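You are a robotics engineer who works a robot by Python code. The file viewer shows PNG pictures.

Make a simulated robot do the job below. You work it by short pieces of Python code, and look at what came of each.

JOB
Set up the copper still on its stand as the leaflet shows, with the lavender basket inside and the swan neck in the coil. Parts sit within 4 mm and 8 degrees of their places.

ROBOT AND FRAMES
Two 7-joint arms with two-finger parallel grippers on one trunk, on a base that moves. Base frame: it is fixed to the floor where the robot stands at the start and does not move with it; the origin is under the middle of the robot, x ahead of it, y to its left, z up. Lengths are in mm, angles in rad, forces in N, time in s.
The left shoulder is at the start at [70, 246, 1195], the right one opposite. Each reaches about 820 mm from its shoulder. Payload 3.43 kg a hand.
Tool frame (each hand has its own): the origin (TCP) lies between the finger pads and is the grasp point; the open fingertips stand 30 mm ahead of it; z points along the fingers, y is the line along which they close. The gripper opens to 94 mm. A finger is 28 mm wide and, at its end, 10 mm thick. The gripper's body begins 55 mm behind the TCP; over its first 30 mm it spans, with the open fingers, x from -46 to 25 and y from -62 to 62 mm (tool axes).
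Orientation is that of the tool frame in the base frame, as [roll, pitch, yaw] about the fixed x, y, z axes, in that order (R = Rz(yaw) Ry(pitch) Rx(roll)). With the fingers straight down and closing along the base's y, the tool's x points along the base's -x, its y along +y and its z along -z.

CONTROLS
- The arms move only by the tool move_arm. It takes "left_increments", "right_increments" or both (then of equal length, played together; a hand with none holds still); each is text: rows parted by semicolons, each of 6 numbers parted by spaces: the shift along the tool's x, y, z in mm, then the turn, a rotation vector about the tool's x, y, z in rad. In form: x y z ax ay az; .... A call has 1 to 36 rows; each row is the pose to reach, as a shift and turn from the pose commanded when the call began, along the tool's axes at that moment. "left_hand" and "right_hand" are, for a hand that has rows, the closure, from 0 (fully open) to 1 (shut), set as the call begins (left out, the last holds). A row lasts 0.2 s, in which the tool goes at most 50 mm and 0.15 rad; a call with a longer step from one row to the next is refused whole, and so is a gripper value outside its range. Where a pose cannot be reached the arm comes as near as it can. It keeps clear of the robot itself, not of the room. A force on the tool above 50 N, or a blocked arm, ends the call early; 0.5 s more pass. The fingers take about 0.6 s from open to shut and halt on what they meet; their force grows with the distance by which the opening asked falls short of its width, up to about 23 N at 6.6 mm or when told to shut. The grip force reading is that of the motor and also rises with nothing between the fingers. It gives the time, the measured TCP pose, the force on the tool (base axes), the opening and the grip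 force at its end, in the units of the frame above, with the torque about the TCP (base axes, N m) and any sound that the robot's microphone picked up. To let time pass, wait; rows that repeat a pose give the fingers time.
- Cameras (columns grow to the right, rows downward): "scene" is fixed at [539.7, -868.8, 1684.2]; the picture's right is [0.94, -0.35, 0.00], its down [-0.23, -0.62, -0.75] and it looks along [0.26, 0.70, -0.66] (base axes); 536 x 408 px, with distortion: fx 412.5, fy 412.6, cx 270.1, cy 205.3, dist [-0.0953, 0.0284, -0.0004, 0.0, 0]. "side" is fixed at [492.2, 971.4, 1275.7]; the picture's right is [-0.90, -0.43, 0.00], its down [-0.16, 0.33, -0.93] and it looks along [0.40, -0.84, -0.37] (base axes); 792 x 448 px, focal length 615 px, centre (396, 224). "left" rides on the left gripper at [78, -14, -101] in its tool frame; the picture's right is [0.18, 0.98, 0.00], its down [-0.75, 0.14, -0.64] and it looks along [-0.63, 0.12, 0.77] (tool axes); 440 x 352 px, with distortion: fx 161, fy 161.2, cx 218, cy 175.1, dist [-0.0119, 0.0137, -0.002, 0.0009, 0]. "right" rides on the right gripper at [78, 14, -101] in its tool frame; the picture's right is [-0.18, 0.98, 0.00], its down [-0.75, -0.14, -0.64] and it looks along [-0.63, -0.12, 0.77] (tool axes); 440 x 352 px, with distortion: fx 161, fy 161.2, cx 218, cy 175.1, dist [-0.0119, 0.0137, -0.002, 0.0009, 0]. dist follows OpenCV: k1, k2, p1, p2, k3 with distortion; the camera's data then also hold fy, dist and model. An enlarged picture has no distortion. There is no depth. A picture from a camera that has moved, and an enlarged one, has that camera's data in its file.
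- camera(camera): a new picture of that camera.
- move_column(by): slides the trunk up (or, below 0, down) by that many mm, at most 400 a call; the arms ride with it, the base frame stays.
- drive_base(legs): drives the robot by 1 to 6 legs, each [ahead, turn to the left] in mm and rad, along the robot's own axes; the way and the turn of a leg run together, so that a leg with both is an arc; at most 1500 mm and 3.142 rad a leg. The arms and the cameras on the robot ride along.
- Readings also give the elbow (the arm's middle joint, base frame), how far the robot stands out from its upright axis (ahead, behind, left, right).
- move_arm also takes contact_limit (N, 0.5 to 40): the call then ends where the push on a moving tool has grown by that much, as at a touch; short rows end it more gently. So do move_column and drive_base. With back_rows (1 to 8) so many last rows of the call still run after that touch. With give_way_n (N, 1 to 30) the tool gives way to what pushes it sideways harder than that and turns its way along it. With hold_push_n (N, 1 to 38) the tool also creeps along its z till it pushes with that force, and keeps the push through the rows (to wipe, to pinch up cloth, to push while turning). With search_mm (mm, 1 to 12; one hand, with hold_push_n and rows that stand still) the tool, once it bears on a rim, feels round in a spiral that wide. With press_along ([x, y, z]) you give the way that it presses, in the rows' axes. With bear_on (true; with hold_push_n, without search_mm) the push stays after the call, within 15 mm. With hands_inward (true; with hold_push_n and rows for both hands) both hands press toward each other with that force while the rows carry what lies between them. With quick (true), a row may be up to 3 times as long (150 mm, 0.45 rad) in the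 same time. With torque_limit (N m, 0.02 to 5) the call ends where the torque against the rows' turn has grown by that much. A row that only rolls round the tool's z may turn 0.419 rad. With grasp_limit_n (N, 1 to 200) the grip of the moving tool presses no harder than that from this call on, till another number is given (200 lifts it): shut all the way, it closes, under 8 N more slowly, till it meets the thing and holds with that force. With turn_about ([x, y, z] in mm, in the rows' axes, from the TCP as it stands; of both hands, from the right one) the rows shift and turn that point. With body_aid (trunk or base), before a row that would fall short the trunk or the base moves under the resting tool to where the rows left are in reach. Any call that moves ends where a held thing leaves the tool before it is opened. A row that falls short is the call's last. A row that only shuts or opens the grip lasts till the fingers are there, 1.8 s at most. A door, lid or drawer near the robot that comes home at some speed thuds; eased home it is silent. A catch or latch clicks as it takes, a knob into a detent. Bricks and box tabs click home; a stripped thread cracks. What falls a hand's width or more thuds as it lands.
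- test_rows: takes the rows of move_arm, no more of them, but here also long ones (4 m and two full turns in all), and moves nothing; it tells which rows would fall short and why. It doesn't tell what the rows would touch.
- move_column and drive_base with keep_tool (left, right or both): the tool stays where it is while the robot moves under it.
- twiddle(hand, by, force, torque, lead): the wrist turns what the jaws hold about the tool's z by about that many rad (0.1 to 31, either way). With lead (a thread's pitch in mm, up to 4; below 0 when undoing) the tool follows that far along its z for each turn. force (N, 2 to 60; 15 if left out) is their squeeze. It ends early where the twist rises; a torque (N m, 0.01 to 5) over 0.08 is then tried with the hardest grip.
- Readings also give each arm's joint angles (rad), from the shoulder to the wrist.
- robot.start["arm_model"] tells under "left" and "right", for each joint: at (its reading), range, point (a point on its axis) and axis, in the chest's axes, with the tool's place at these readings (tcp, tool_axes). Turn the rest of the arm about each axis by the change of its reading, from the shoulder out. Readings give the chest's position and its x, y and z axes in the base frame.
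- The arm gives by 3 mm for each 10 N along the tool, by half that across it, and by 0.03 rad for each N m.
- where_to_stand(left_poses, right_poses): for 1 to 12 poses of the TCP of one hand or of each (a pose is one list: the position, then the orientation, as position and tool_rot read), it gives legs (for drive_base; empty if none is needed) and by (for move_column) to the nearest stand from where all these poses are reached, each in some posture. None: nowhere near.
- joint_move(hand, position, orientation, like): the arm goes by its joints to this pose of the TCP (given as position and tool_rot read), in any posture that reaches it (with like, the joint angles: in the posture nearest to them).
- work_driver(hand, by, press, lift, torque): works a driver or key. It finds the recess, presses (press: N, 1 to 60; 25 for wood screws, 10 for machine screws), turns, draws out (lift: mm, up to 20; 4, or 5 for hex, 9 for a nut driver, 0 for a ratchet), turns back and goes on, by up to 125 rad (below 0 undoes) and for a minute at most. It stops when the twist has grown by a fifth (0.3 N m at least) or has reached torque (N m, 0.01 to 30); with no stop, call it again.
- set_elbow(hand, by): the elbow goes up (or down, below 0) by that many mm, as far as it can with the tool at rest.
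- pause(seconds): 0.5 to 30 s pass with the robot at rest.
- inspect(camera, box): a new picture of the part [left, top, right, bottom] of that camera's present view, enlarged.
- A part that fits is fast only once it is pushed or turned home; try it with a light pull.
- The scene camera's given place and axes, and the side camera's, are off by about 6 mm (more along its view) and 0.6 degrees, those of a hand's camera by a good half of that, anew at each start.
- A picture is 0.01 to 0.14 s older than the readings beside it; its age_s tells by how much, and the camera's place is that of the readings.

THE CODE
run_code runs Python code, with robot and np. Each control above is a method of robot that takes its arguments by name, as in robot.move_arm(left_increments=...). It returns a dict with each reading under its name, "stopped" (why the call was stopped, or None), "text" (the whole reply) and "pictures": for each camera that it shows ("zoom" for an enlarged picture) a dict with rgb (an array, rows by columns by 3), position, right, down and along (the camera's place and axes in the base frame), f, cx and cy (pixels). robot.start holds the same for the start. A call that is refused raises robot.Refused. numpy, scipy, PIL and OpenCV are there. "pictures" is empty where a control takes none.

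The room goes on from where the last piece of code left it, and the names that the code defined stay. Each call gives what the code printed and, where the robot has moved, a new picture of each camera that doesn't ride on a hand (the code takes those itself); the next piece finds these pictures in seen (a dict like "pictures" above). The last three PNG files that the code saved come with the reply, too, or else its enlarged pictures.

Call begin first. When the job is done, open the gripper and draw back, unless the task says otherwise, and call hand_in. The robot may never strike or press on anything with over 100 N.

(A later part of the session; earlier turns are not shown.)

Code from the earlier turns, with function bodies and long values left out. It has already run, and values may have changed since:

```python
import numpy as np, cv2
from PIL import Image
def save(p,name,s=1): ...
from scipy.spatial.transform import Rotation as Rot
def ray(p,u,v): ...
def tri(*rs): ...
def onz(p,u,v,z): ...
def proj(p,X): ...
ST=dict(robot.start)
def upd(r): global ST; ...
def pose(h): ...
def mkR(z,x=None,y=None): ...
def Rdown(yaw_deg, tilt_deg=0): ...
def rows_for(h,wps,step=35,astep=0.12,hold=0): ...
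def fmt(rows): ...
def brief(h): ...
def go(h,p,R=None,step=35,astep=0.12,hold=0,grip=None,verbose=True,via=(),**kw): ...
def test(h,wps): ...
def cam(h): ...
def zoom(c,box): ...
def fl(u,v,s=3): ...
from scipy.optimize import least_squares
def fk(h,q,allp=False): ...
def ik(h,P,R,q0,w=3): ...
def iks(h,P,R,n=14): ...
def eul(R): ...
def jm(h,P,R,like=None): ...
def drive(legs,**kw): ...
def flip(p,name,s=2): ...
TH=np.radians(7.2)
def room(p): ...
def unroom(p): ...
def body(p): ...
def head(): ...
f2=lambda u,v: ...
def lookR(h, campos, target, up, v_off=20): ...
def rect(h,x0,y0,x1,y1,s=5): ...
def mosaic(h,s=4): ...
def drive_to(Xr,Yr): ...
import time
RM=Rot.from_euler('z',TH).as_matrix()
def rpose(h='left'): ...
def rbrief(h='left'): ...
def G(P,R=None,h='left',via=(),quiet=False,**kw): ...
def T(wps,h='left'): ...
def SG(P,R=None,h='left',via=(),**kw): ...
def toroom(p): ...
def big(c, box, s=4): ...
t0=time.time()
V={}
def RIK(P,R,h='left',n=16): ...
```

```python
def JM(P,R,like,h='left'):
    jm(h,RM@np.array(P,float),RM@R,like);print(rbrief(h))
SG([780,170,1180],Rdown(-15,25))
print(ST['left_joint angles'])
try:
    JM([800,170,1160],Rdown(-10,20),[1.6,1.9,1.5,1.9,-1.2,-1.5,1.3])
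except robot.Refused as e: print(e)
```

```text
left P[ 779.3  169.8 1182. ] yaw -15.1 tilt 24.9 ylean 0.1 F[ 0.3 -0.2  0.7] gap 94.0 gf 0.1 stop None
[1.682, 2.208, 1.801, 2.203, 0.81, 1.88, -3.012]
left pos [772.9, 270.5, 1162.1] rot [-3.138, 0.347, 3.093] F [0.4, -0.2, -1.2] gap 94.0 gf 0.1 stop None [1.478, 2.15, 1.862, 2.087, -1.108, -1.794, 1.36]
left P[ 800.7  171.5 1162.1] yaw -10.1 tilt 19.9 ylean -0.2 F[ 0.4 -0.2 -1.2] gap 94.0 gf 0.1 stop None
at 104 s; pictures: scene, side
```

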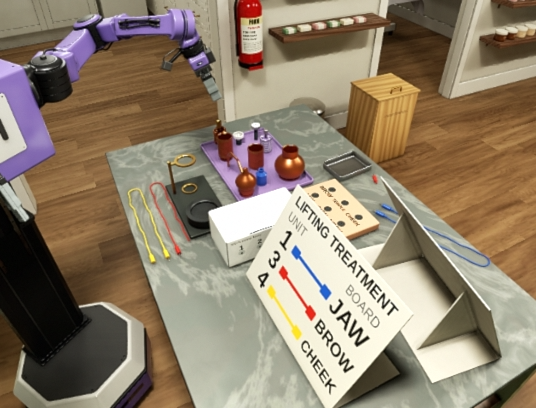

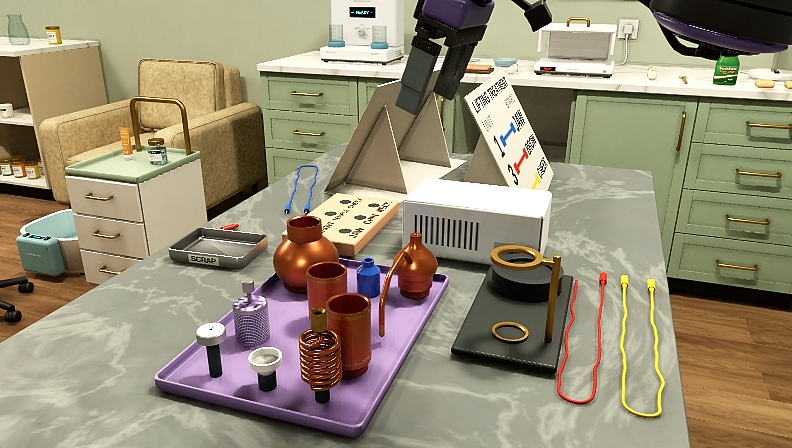

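```python
def view(k,P,R,s=3,box=(30,5,410,200),h='left',**kw):
    SG(P,R,h,**kw);V[k]=big(h,list(box),s);return V[k]
def show(k,name,flipit=False):
    im=V[k]['rgb'];Image.fromarray(im[::-1,::-1] if flipit else im).save(name)
view(2,[970,80,1040],Rdown(-5,12),4);show(2,'a.png')
view(3,[960,300,1040],Rdown(5,12),4);show(3,'b.png')
view(4,[930,170,1040],Rdown(-70,20),4);show(4,'c.png')
print(ST['left_joint angles'])
```

```text
left P[ 970.8   78.  1041.4] yaw -4.7 tilt 12.3 ylean 0.1 F[-0.   0.5 -0.3] gap 94.0 gf 0.2 stop None
left P[ 960.7  300.6 1040.4] yaw 4.6 tilt 11.8 ylean -0.1 F[ 0.4 -0.2  0.7] gap 94.0 gf 0.1 stop None
left P[ 930.5  171.2 1039. ] yaw -69.9 tilt 19.6 ylean 0.0 F[-0.4 -0.   0.5] gap 94.0 gf 0.0 stop None
[1.485, 1.791, 1.517, 1.295, -0.883, -1.403, -0.353]
at 113 s; pictures: scene, side, a.png, b.png, c.png
```

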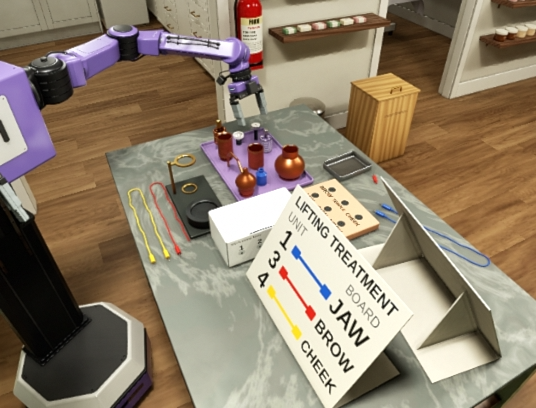

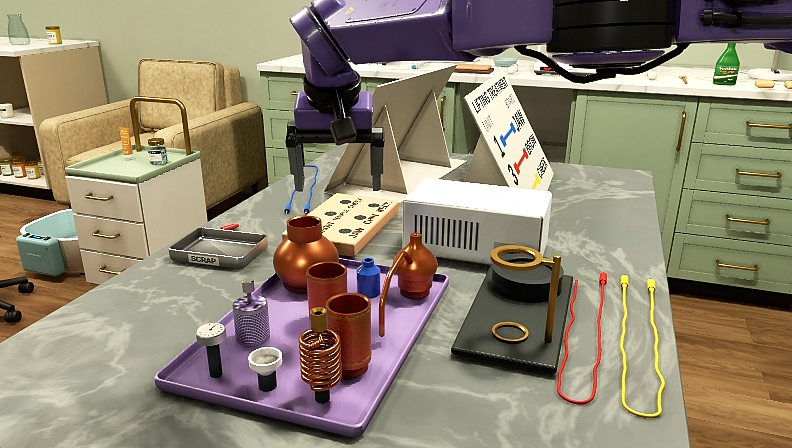

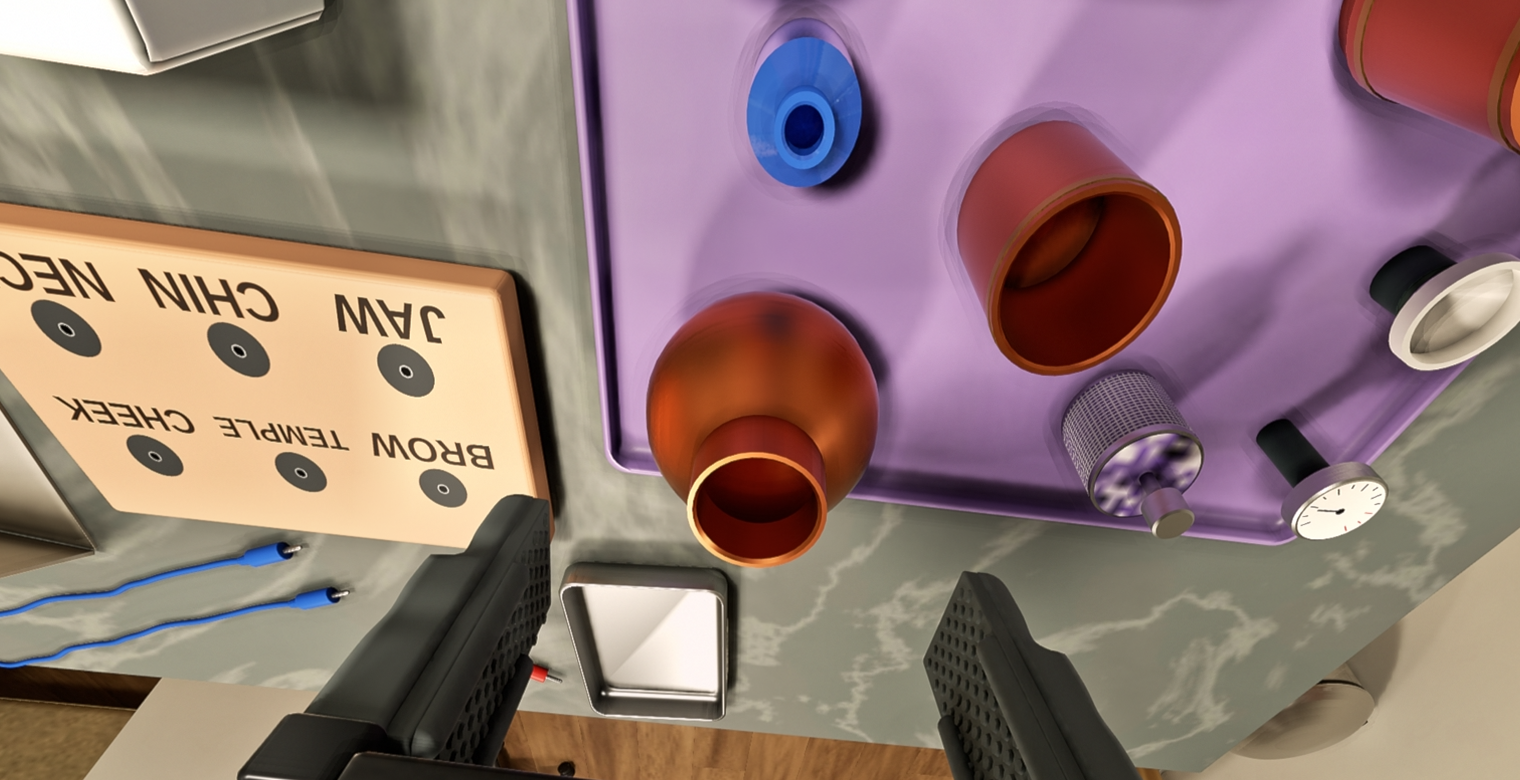

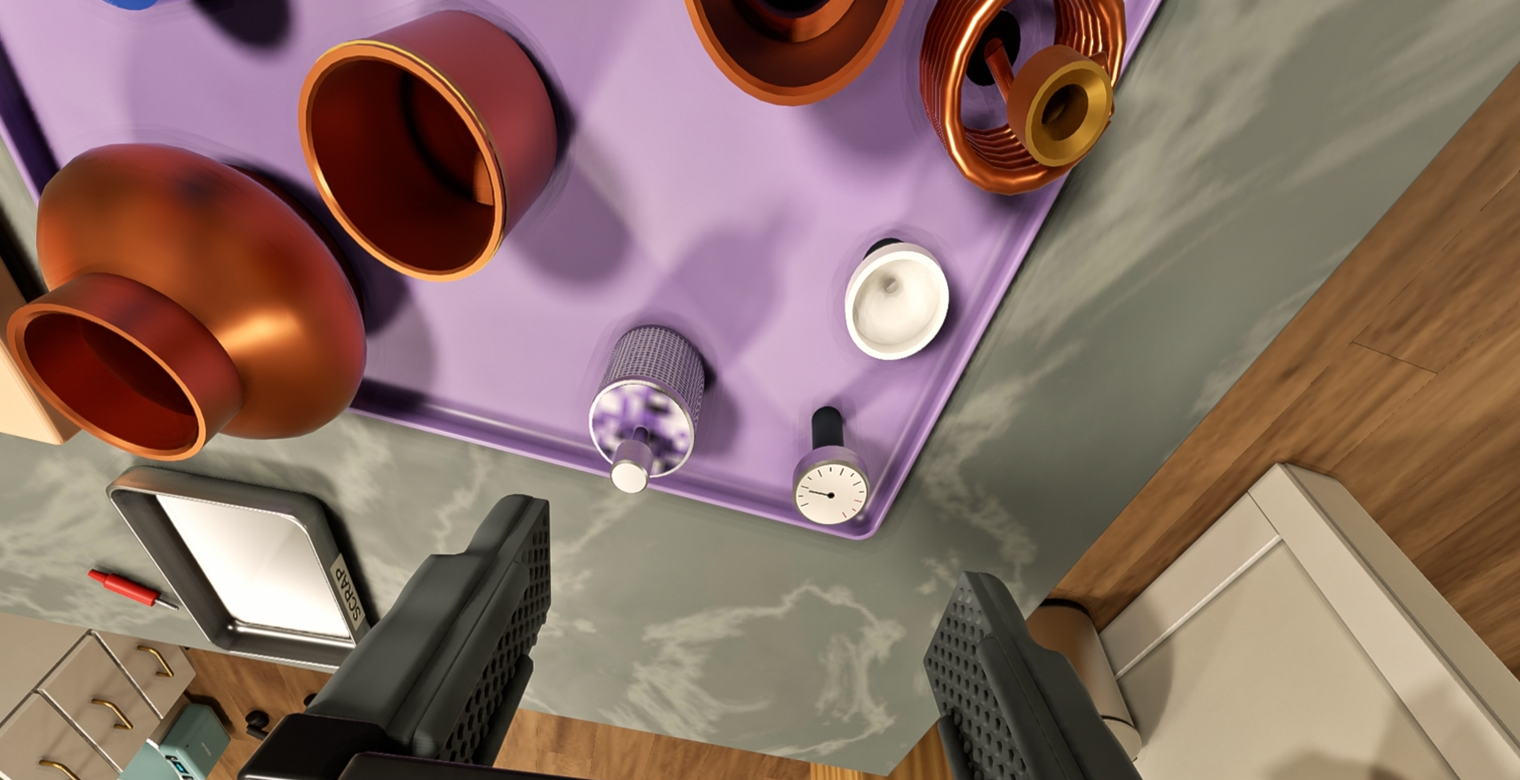

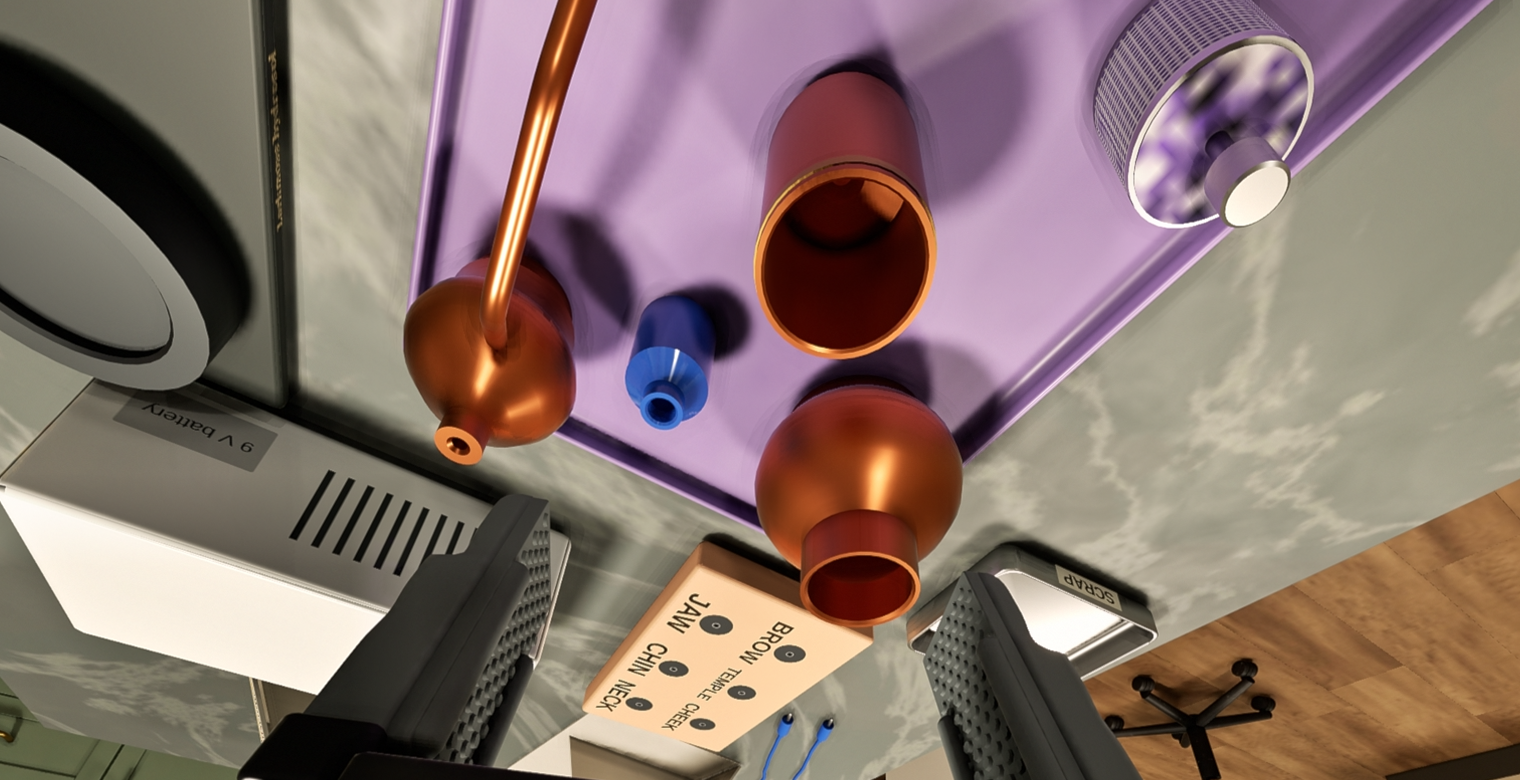

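```python
view(5,[900,280,1040],Rdown(-80,12),4);show(5,'a.png')
view(6,[900,250,1030],Rdown(45,15),4);show(6,'b.png')
view(7,[860,110,1030],Rdown(10,15),4);show(7,'c.png')
print(ST['left_joint angles'])
```

```text
left P[ 898.9  281.3 1037.4] yaw -79.7 tilt 12.4 ylean 0.1 F[-0.6  0.2  0.4] gap 94.0 gf 0.0 stop None
left P[ 900.   247.5 1032.4] yaw 44.7 tilt 15.0 ylean -0.0 F[-0.1  0.3 -0.6] gap 94.0 gf 0.1 stop None
left P[ 860.2  110.7 1029.3] yaw 10.0 tilt 15.1 ylean 0.4 F[ 1.   0.5 -0.4] gap 94.0 gf 0.0 stop None
[1.107, 1.777, 1.836, 1.756, -1.326, -1.524, 1.693]
at 121 s; pictures: scene, side, a.png, b.png, c.png
```

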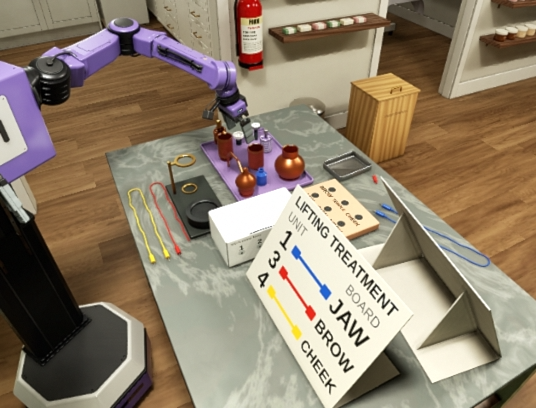

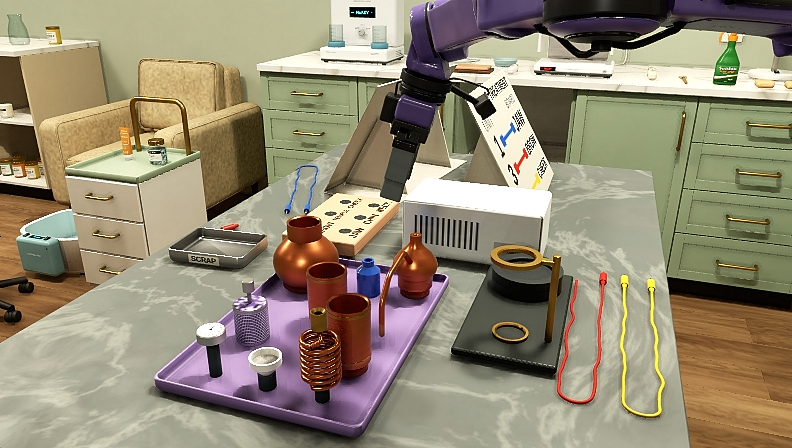

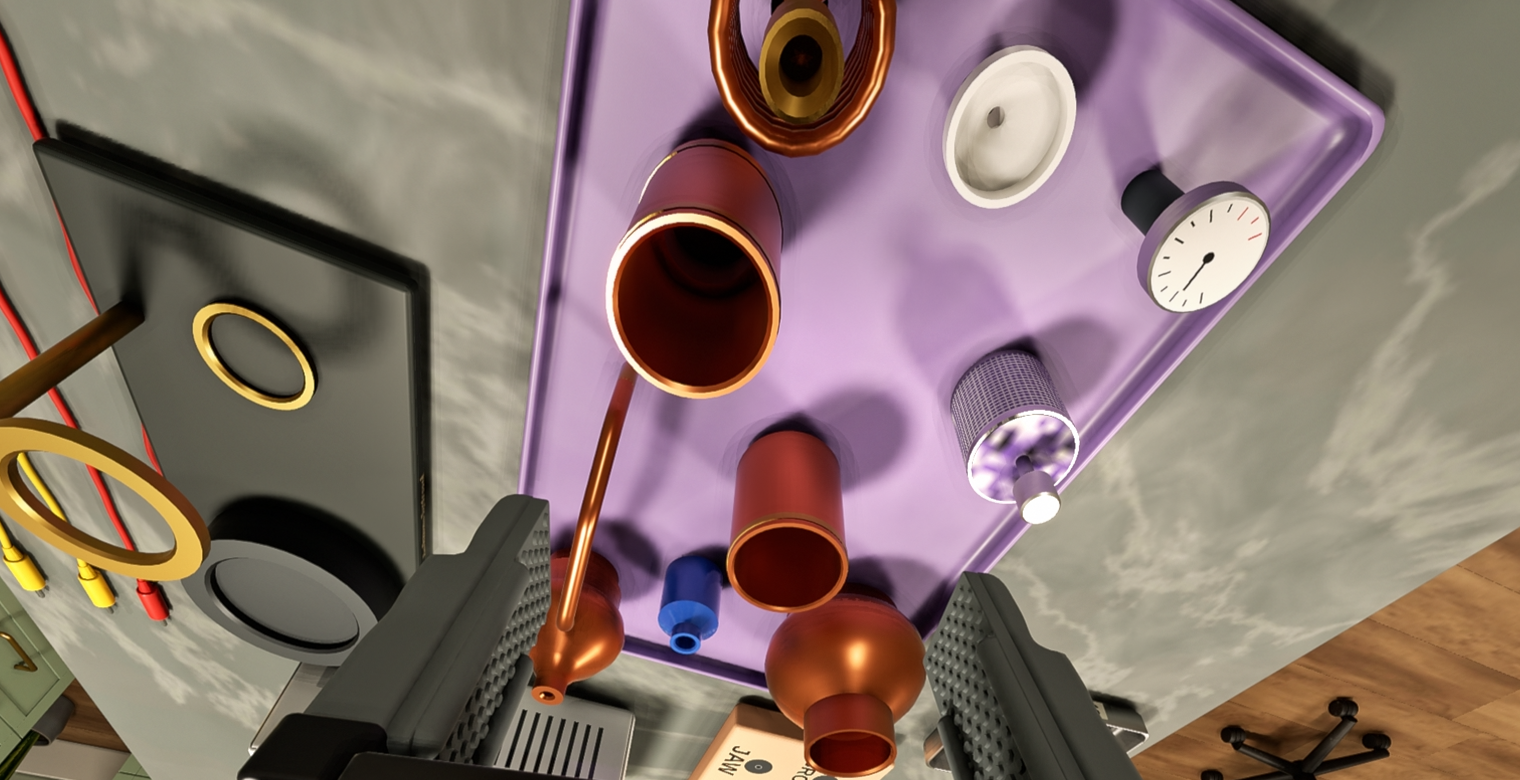

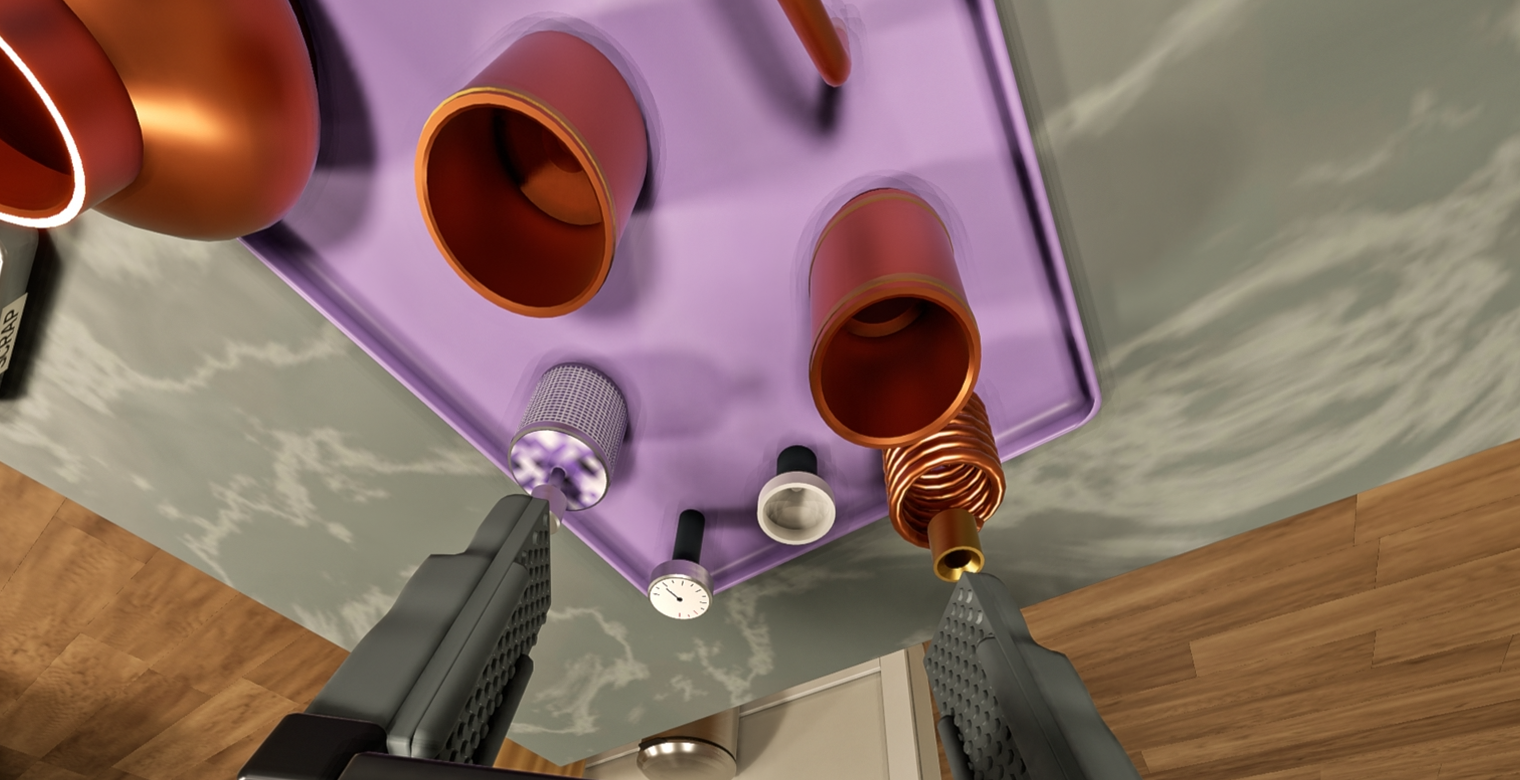

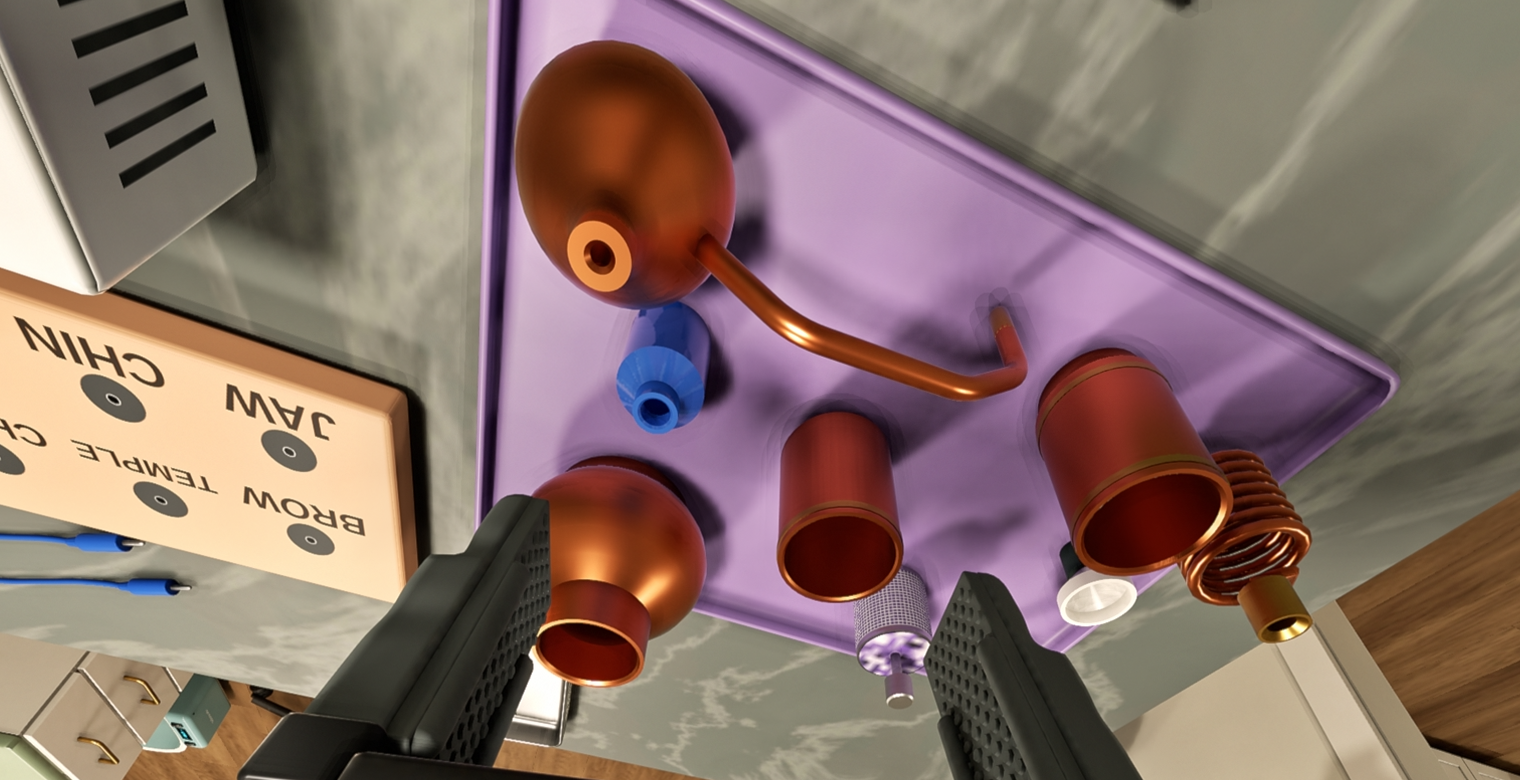

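```python
view(8,[720,90,1030],Rdown(-5,12),4);show(8,'a.png')
view(9,[720,130,1020],Rdown(-85,12),4);show(9,'b.png')
view(10,[730,110,1030],Rdown(-150,10),4);show(10,'c.png')
print(ST['left_joint angles'])
```

```text
left P[ 718.5   89.4 1029.7] yaw -5.0 tilt 11.9 ylean -0.3 F[0.5 1.4 0.4] gap 94.0 gf 0.0 stop None
left P[ 721.9  129.5 1020.2] yaw -85.3 tilt 11.9 ylean -0.2 F[ 0.1  0.5 -0.8] gap 94.0 gf 0.0 stop None
left P[ 729.   110.5 1028.8] yaw -149.5 tilt 10.0 ylean 0.1 F[-0.5  0.5 -0.4] gap 94.0 gf 0.1 stop None
[1.405, 1.95, 1.576, 2.004, -0.89, -1.682, -1.049]
at 128 s; pictures: scene, side, a.png, b.png, c.png
```

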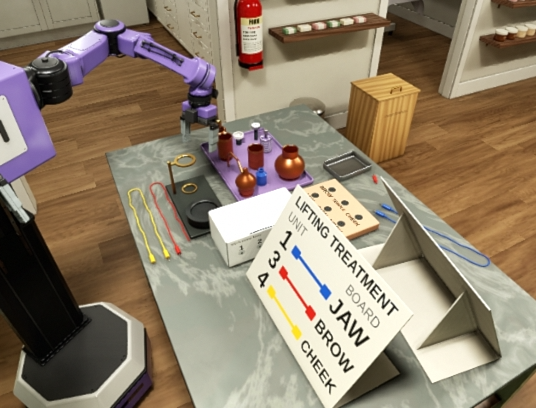

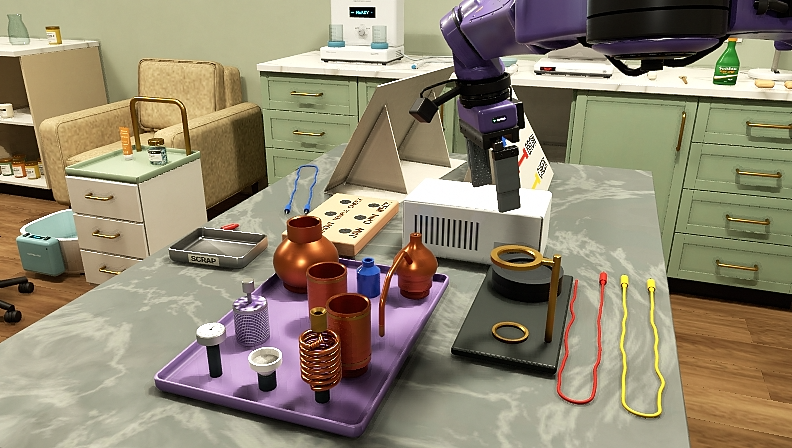

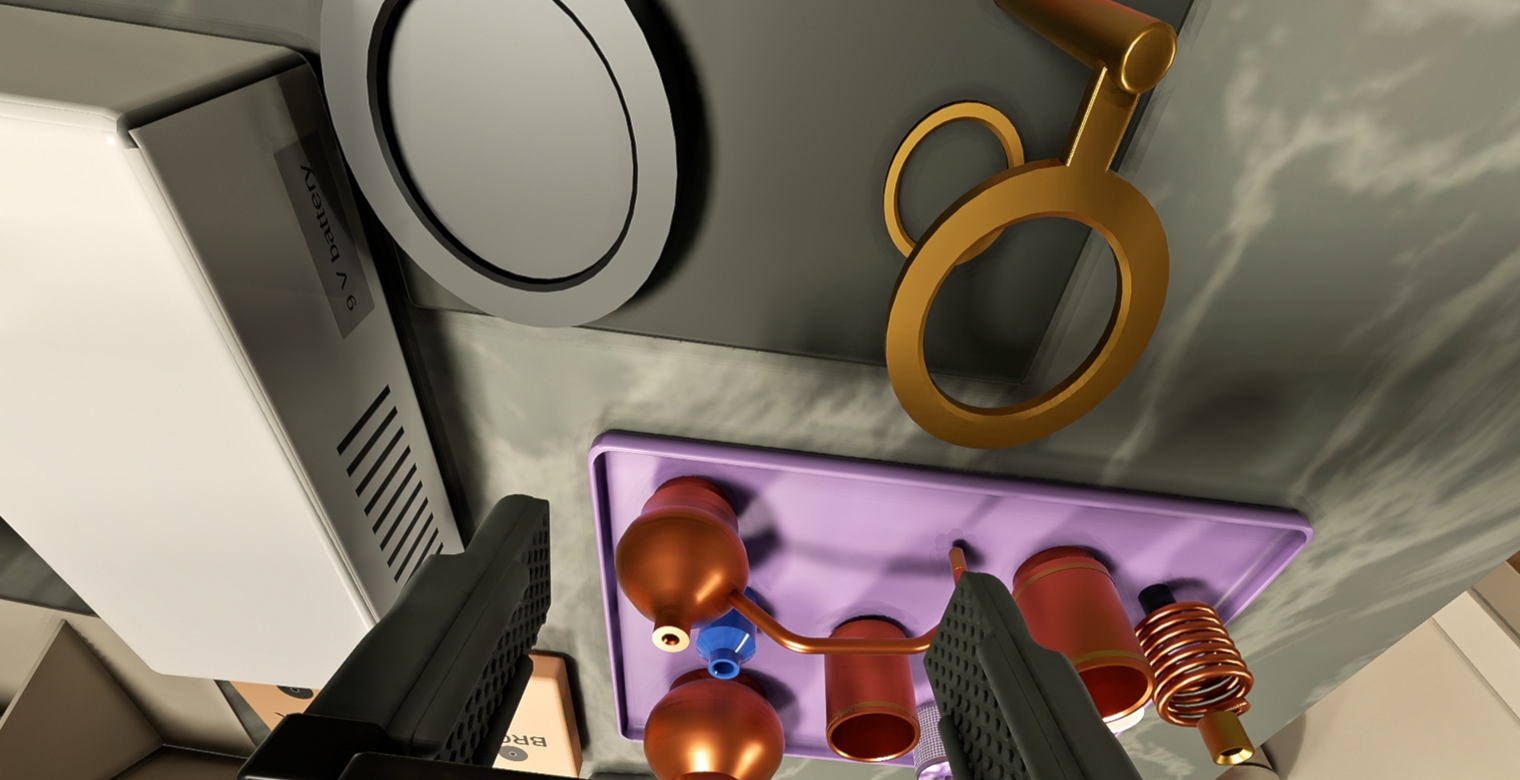

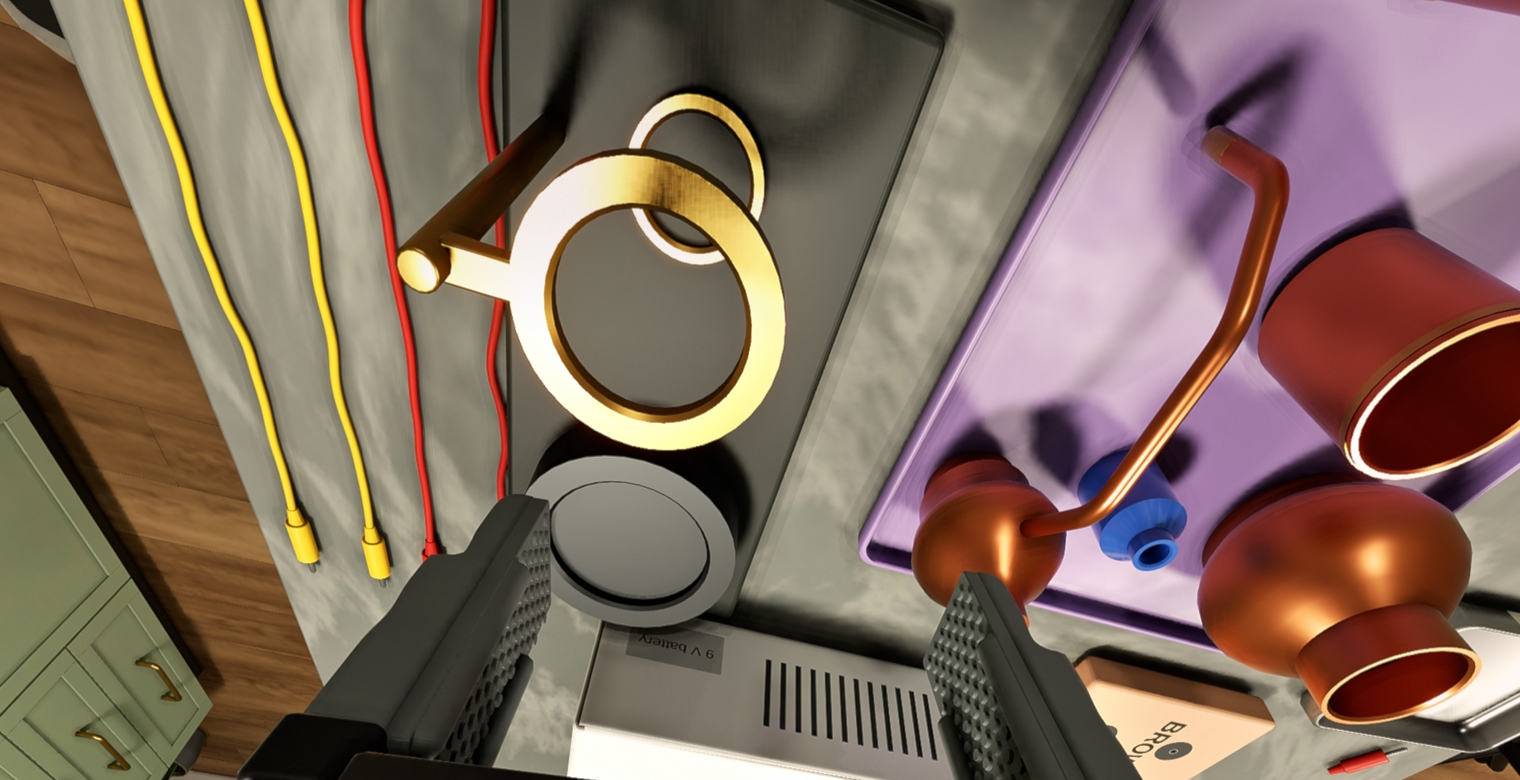

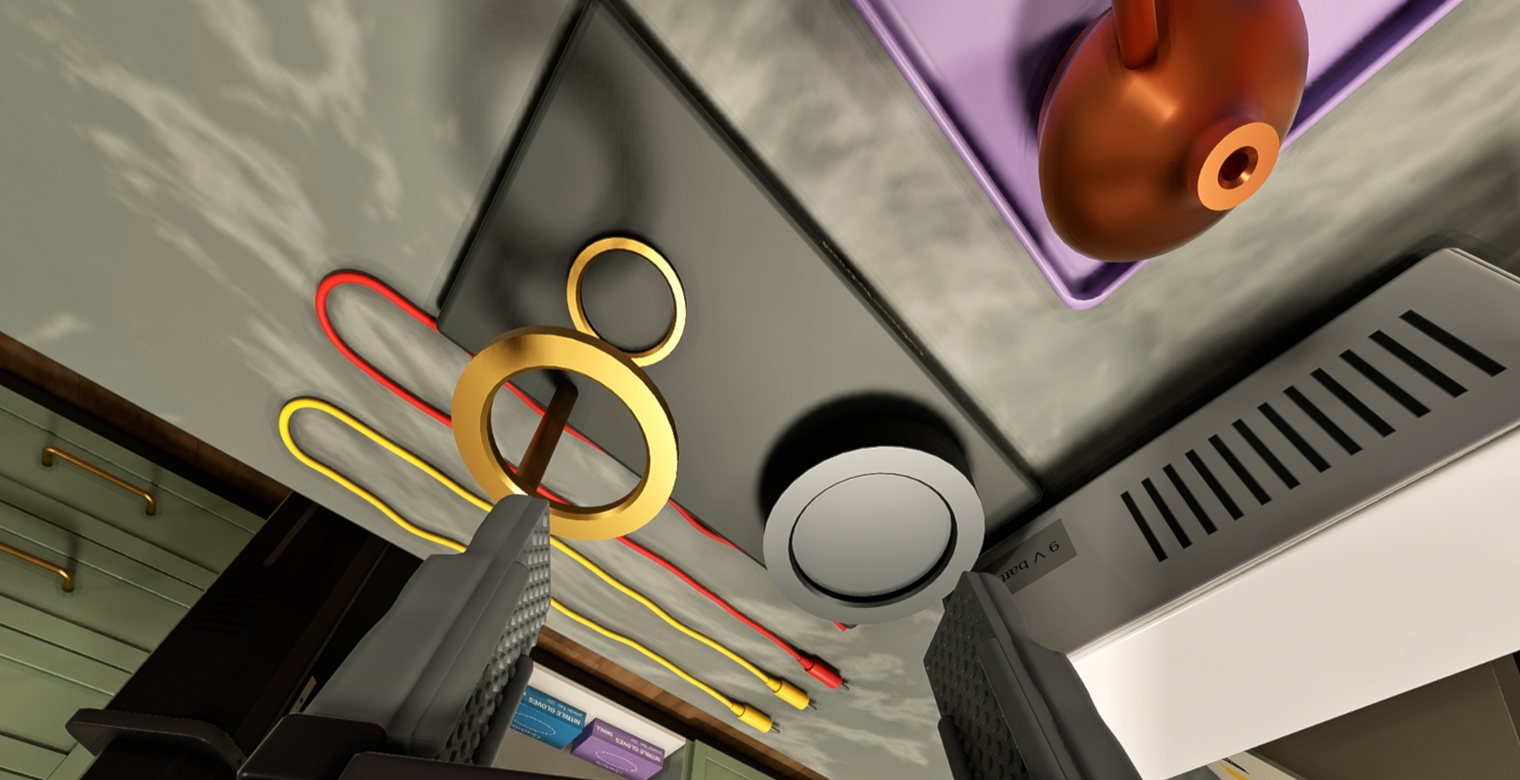

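```python
OBS={'bottle':{1:(490,670),2:(805,128),4:(662,409),5:(685,640),7:(655,408),8:(724,666),9:(1154,553)},
'cap':{4:(458,445),5:(547,695),7:(600,255),8:(671,638),10:(1238,166)},
'thermo':{2:(1340,511),3:(831,495),5:(1209,258),6:(679,599)},
'jaw':{2:(405,371),4:(716,624),5:(758,767),7:(289,451)},
'brow':{2:(443,489),4:(790,654),7:(311,540),8:(513,753),9:(1174,751)},
'chin':{2:(239,351),4:(673,669),7:(115,399)},'temple':{2:(301,472),4:(741,693),7:(161,499)},
'knob':{2:(1174,524),3:(629,477),4:(1256,196),5:(1041,508),7:(900,701)},
'coil':{1:(985,683),3:(1068,112),5:(801,66),6:(959,562),7:(1286,627),8:(1235,752)},
'post':{8:(1148,57),9:(418,270)},
'sring':{1:(593,186),5:(256,358),9:(696,182),10:(627,302)},
'yel':{9:(314,571),10:(779,732)}}
def corr(p,m,e=None):
    Rc=np.stack([p['right'],p['down'],p['along']],1);U,_,Wt=np.linalg.svd(Rc);Rc=U@Wt
    m=np.array(m,float)+(0 if e is None else e)
    q=dict(p);q['position']=p['position']+Rc@m[:3];Rn=Rc@Rot.from_rotvec(m[3:]/1000).as_matrix()
    q['right'],q['down'],q['along']=Rn.T;return q
def pj(p,X):
    X=np.atleast_2d(X)-p['position'];z=X@p['along']
    return np.stack([p['f']*(X@p['right'])/z+p['cx'],p['f']*(X@p['down'])/z+p['cy']],1)
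names=list(OBS);vk=sorted(V)
X0=np.array([tri(*[ray(V[k],*uv) for k,uv in OBS[n].items()])[0] for n in names])
def res(x):
    m=x[:6];E=x[6:6+6*len(vk)].reshape(-1,6);X=x[6+6*len(vk):].reshape(-1,3)
    C={k:corr(V[k],m,E[i]) for i,k in enumerate(vk)}
    r=[(pj(C[k],X[i])[0]-uv)/1.0 for i,n in enumerate(names) for k,uv in OBS[n].items()]
    return np.r_[np.concatenate(r),m/np.r_[[3]*3,[6]*3],(E/np.r_[[.4]*3,[2]*3]).ravel()]
s=least_squares(res,np.r_[np.zeros(6+6*len(vk)),X0.ravel()],loss='soft_l1')
MNT={'left':s.x[:6]};print(s.x[:6].round(2));print(s.x[6:6+6*len(vk)].reshape(-1,6).round(1))
Xs=s.x[6+6*len(vk):].reshape(-1,3);n_=sum(len(v) for v in OBS.values())
print('rms',np.sqrt(np.mean(s.fun[:2*n_]**2)))
sd=np.sqrt(np.diag(np.linalg.inv(s.jac.T@s.jac)));print(sd[:6].round(2))
for n,a,b,c in zip(names,X0,Xs,sd[6+6*len(vk):].reshape(-1,3)):print(n,a,b.round(1),c.round(1))
EV={k:s.x[6+6*i:12+6*i] for i,k in enumerate(vk)}
```

```text
[ 0.8   0.41 -4.42  2.47 -5.55  1.07]
[[ 0.   0.2  0.1 -3.4  0.2  1.1]
 [-0.6 -0.2  0.1  1.6 -1.2 -0.7]
 [ 0.1  0.  -0.2  0.1  0.3  0.3]
 [-0.2 -0.1  0.1  0.4 -1.9 -0.3]
 [ 0.  -0.2 -0.2  0.8  0.8  0. ]
 [ 0.2  0.  -0.  -0.1  1.6  0.5]
 [-0.   0.1  0.1 -0.8 -2.5 -1.8]
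 [-0.   0.   0.3 -0.3 -0.4  1.3]
 [-0.  -0.1 -0.2  0.4  0.4 -2.7]
 [ 0.3  0.2 -0.   0.2  1.3  1.4]]
rms 0.4813370524925267
[0.49 2.16 1.68 2.09 2.14 1.74]
bottle [923.   83.  863.2] [921.8  82.2 862.6] [0.5 0.5 2.8]
cap [852.8  56.8 906.9] [851.7  55.9 906.4] [0.5 0.5 2.8]
thermo [1029.5  347.2  874.1] [1030.8  348.8  870.9] [0.8 0.6 2.8]
jaw [1033.4  -82.   836.8] [1033.1  -88.   833.3] [1.3 1.3 3.2]
brow [1098.3  -84.9  834.9] [1098.8  -89.3  832.9] [1.7 1.3 3.2]
chin [1033.  -155.3  836.5] [1031.4 -161.9  834.3] [1.7 1.9 3.5]
temple [1096.6 -156.4  836.5] [1096.2 -163.6  833.9] [2.1 2.  3.6]
knob [1029.2  258.6  897.5] [1029.6  259.2  895.9] [0.7 0.6 2.8]
coil [881.1 349.8 924.2] [880.4 350.9 924.2] [0.5 0.5 2.7]
post [635.7 150.  946. ] [633.  151.9 944.9] [0.5 0.5 2.8]
sring [687.2 150.5 823.1] [685.2 151.9 820.7] [0.5 0.6 3.1]
yel [ 499.1 -106.3  818.9] [ 488.6 -114.7  809.7] [3.  4.1 4.9]
at 128 s; pictures: none, as the robot has not moved
```

```python
for w in [[([740,260,1040],Rdown(-200,-10)),([700,270,980],Rdown(-270,-55))],[([740,260,1040],Rdown(-60,10)),([740,270,1040],Rdown(20,-10)),([700,270,980],Rdown(90,-55))]]:
    print(T(w))
RIK([700,270,980],Rdown(90,-55))
```

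```text
left hand would fall short: row 6, 7, 8, 9 (row 6: joint 2, 7 at its end (1 is at the shoulder); short by 12.0 mm and 0.244 rad; another posture of the arm reaches the last pose; with body_aid the robot looks for a place from which the rows are in reach)
left hand would fall short: row 12, 13, 14, 15, 16 (row 12: joint 2, 6, 7 at its end (1 is at the shoulder); short by 3.0 mm and 0.873 rad; another posture of the arm reaches the last pose; with body_aid the robot looks for a place from which the rows are in reach)
   [ 2.11  0.89 -1.21  1.82  2.11 -2.11  0.76] [ 658.8  196.  1331. ] 0.7
   [ 1.83  0.81 -1.13  1.82  2.46 -2.39  0.92] [ 664.4  161.  1292. ] 0.41
   [-0.4   2.16  1.67  1.82  1.58 -1.66  0.65] [ 625.9  278.8 1382. ] 0.41
   [ 0.48  2.21  1.27  1.82  0.9  -1.25  0.81] [ 550.   388.1 1387. ] 0.35
   [ 0.74  2.27  1.18  1.82  0.66 -1.17  0.94] [ 519.6  419.2 1372. ] 0.3
   [ 2.59  0.97 -1.4   1.82 -2.53  1.75  2.71] [ 635.5  259.4 1374. ] 0.29
   [ 0.95  2.33  1.13  1.82  0.44 -1.14  1.08] [ 492.4  442.8 1353. ] 0.24
at 128 s; pictures: scene, side
```

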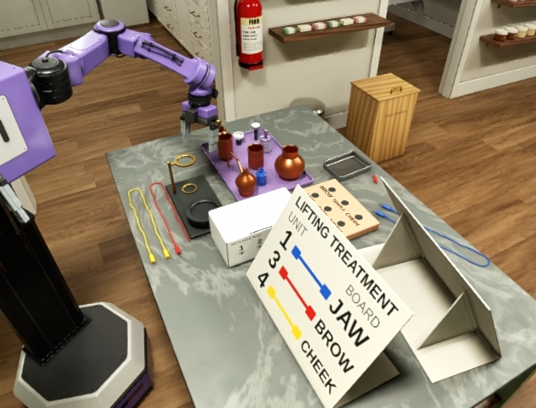

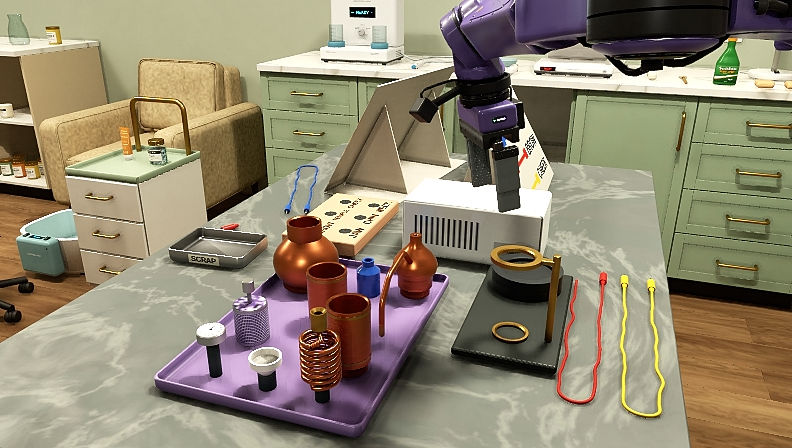

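```python
SG([720,200,1040],Rdown(-90,20))
view(11,[700,260,975],Rdown(-85,48),4);show(11,'a.png',True)
print(ST['left_joint angles'],room(ST['left_elbow']))
SG([780,220,1020],Rdown(-50,45))
view(12,[820,170,985],Rdown(-5,50),4);show(12,'b.png',True)
print(ST['left_joint angles'],room(ST['left_elbow']))
view(13,[830,330,985],Rdown(-15,45),4);show(13,'c.png',True)
print(ST['left_joint angles'],room(ST['left_elbow']))
```

```text
left P[ 721.3  199.8 1040.7] yaw -90.3 tilt 20.2 ylean 0.3 F[-0.1  0.5  0.4] gap 94.0 gf 0.1 stop None
left P[698.1 260.4 977.6] yaw -84.8 tilt 47.8 ylean 0.0 F[ 0.2 -0.8 -0.7] gap 94.0 gf 0.1 stop None
[1.367, 2.564, 1.133, 1.951, -0.293, -1.007, -1.492] [ 417.7  476.6 1285.3]
left P[ 781.2  219.2 1017.3] yaw -50.0 tilt 44.8 ylean -0.0 F[-1.   0.7  0.5] gap 94.0 gf 0.2 stop None
left P[819.9 171.4 985.1] yaw -4.9 tilt 50.3 ylean 0.1 F[-0.2 -1.   0. ] gap 94.0 gf 0.0 stop None
[0.579, 2.096, 1.742, 2.227, -0.056, 0.949, -1.241] [ 572.1  383.6 1360.1]
left P[829.9 331.4 985. ] yaw -15.1 tilt 44.8 ylean 0.0 F[ 0.6 -0.6 -0.4] gap 94.0 gf 0.1 stop None
[0.883, 2.381, 1.3, 1.995, -0.29, 0.175, -0.979] [ 487.7  436.  1371.2]
at 138 s; pictures: scene, side, a.png, b.png, c.png
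```

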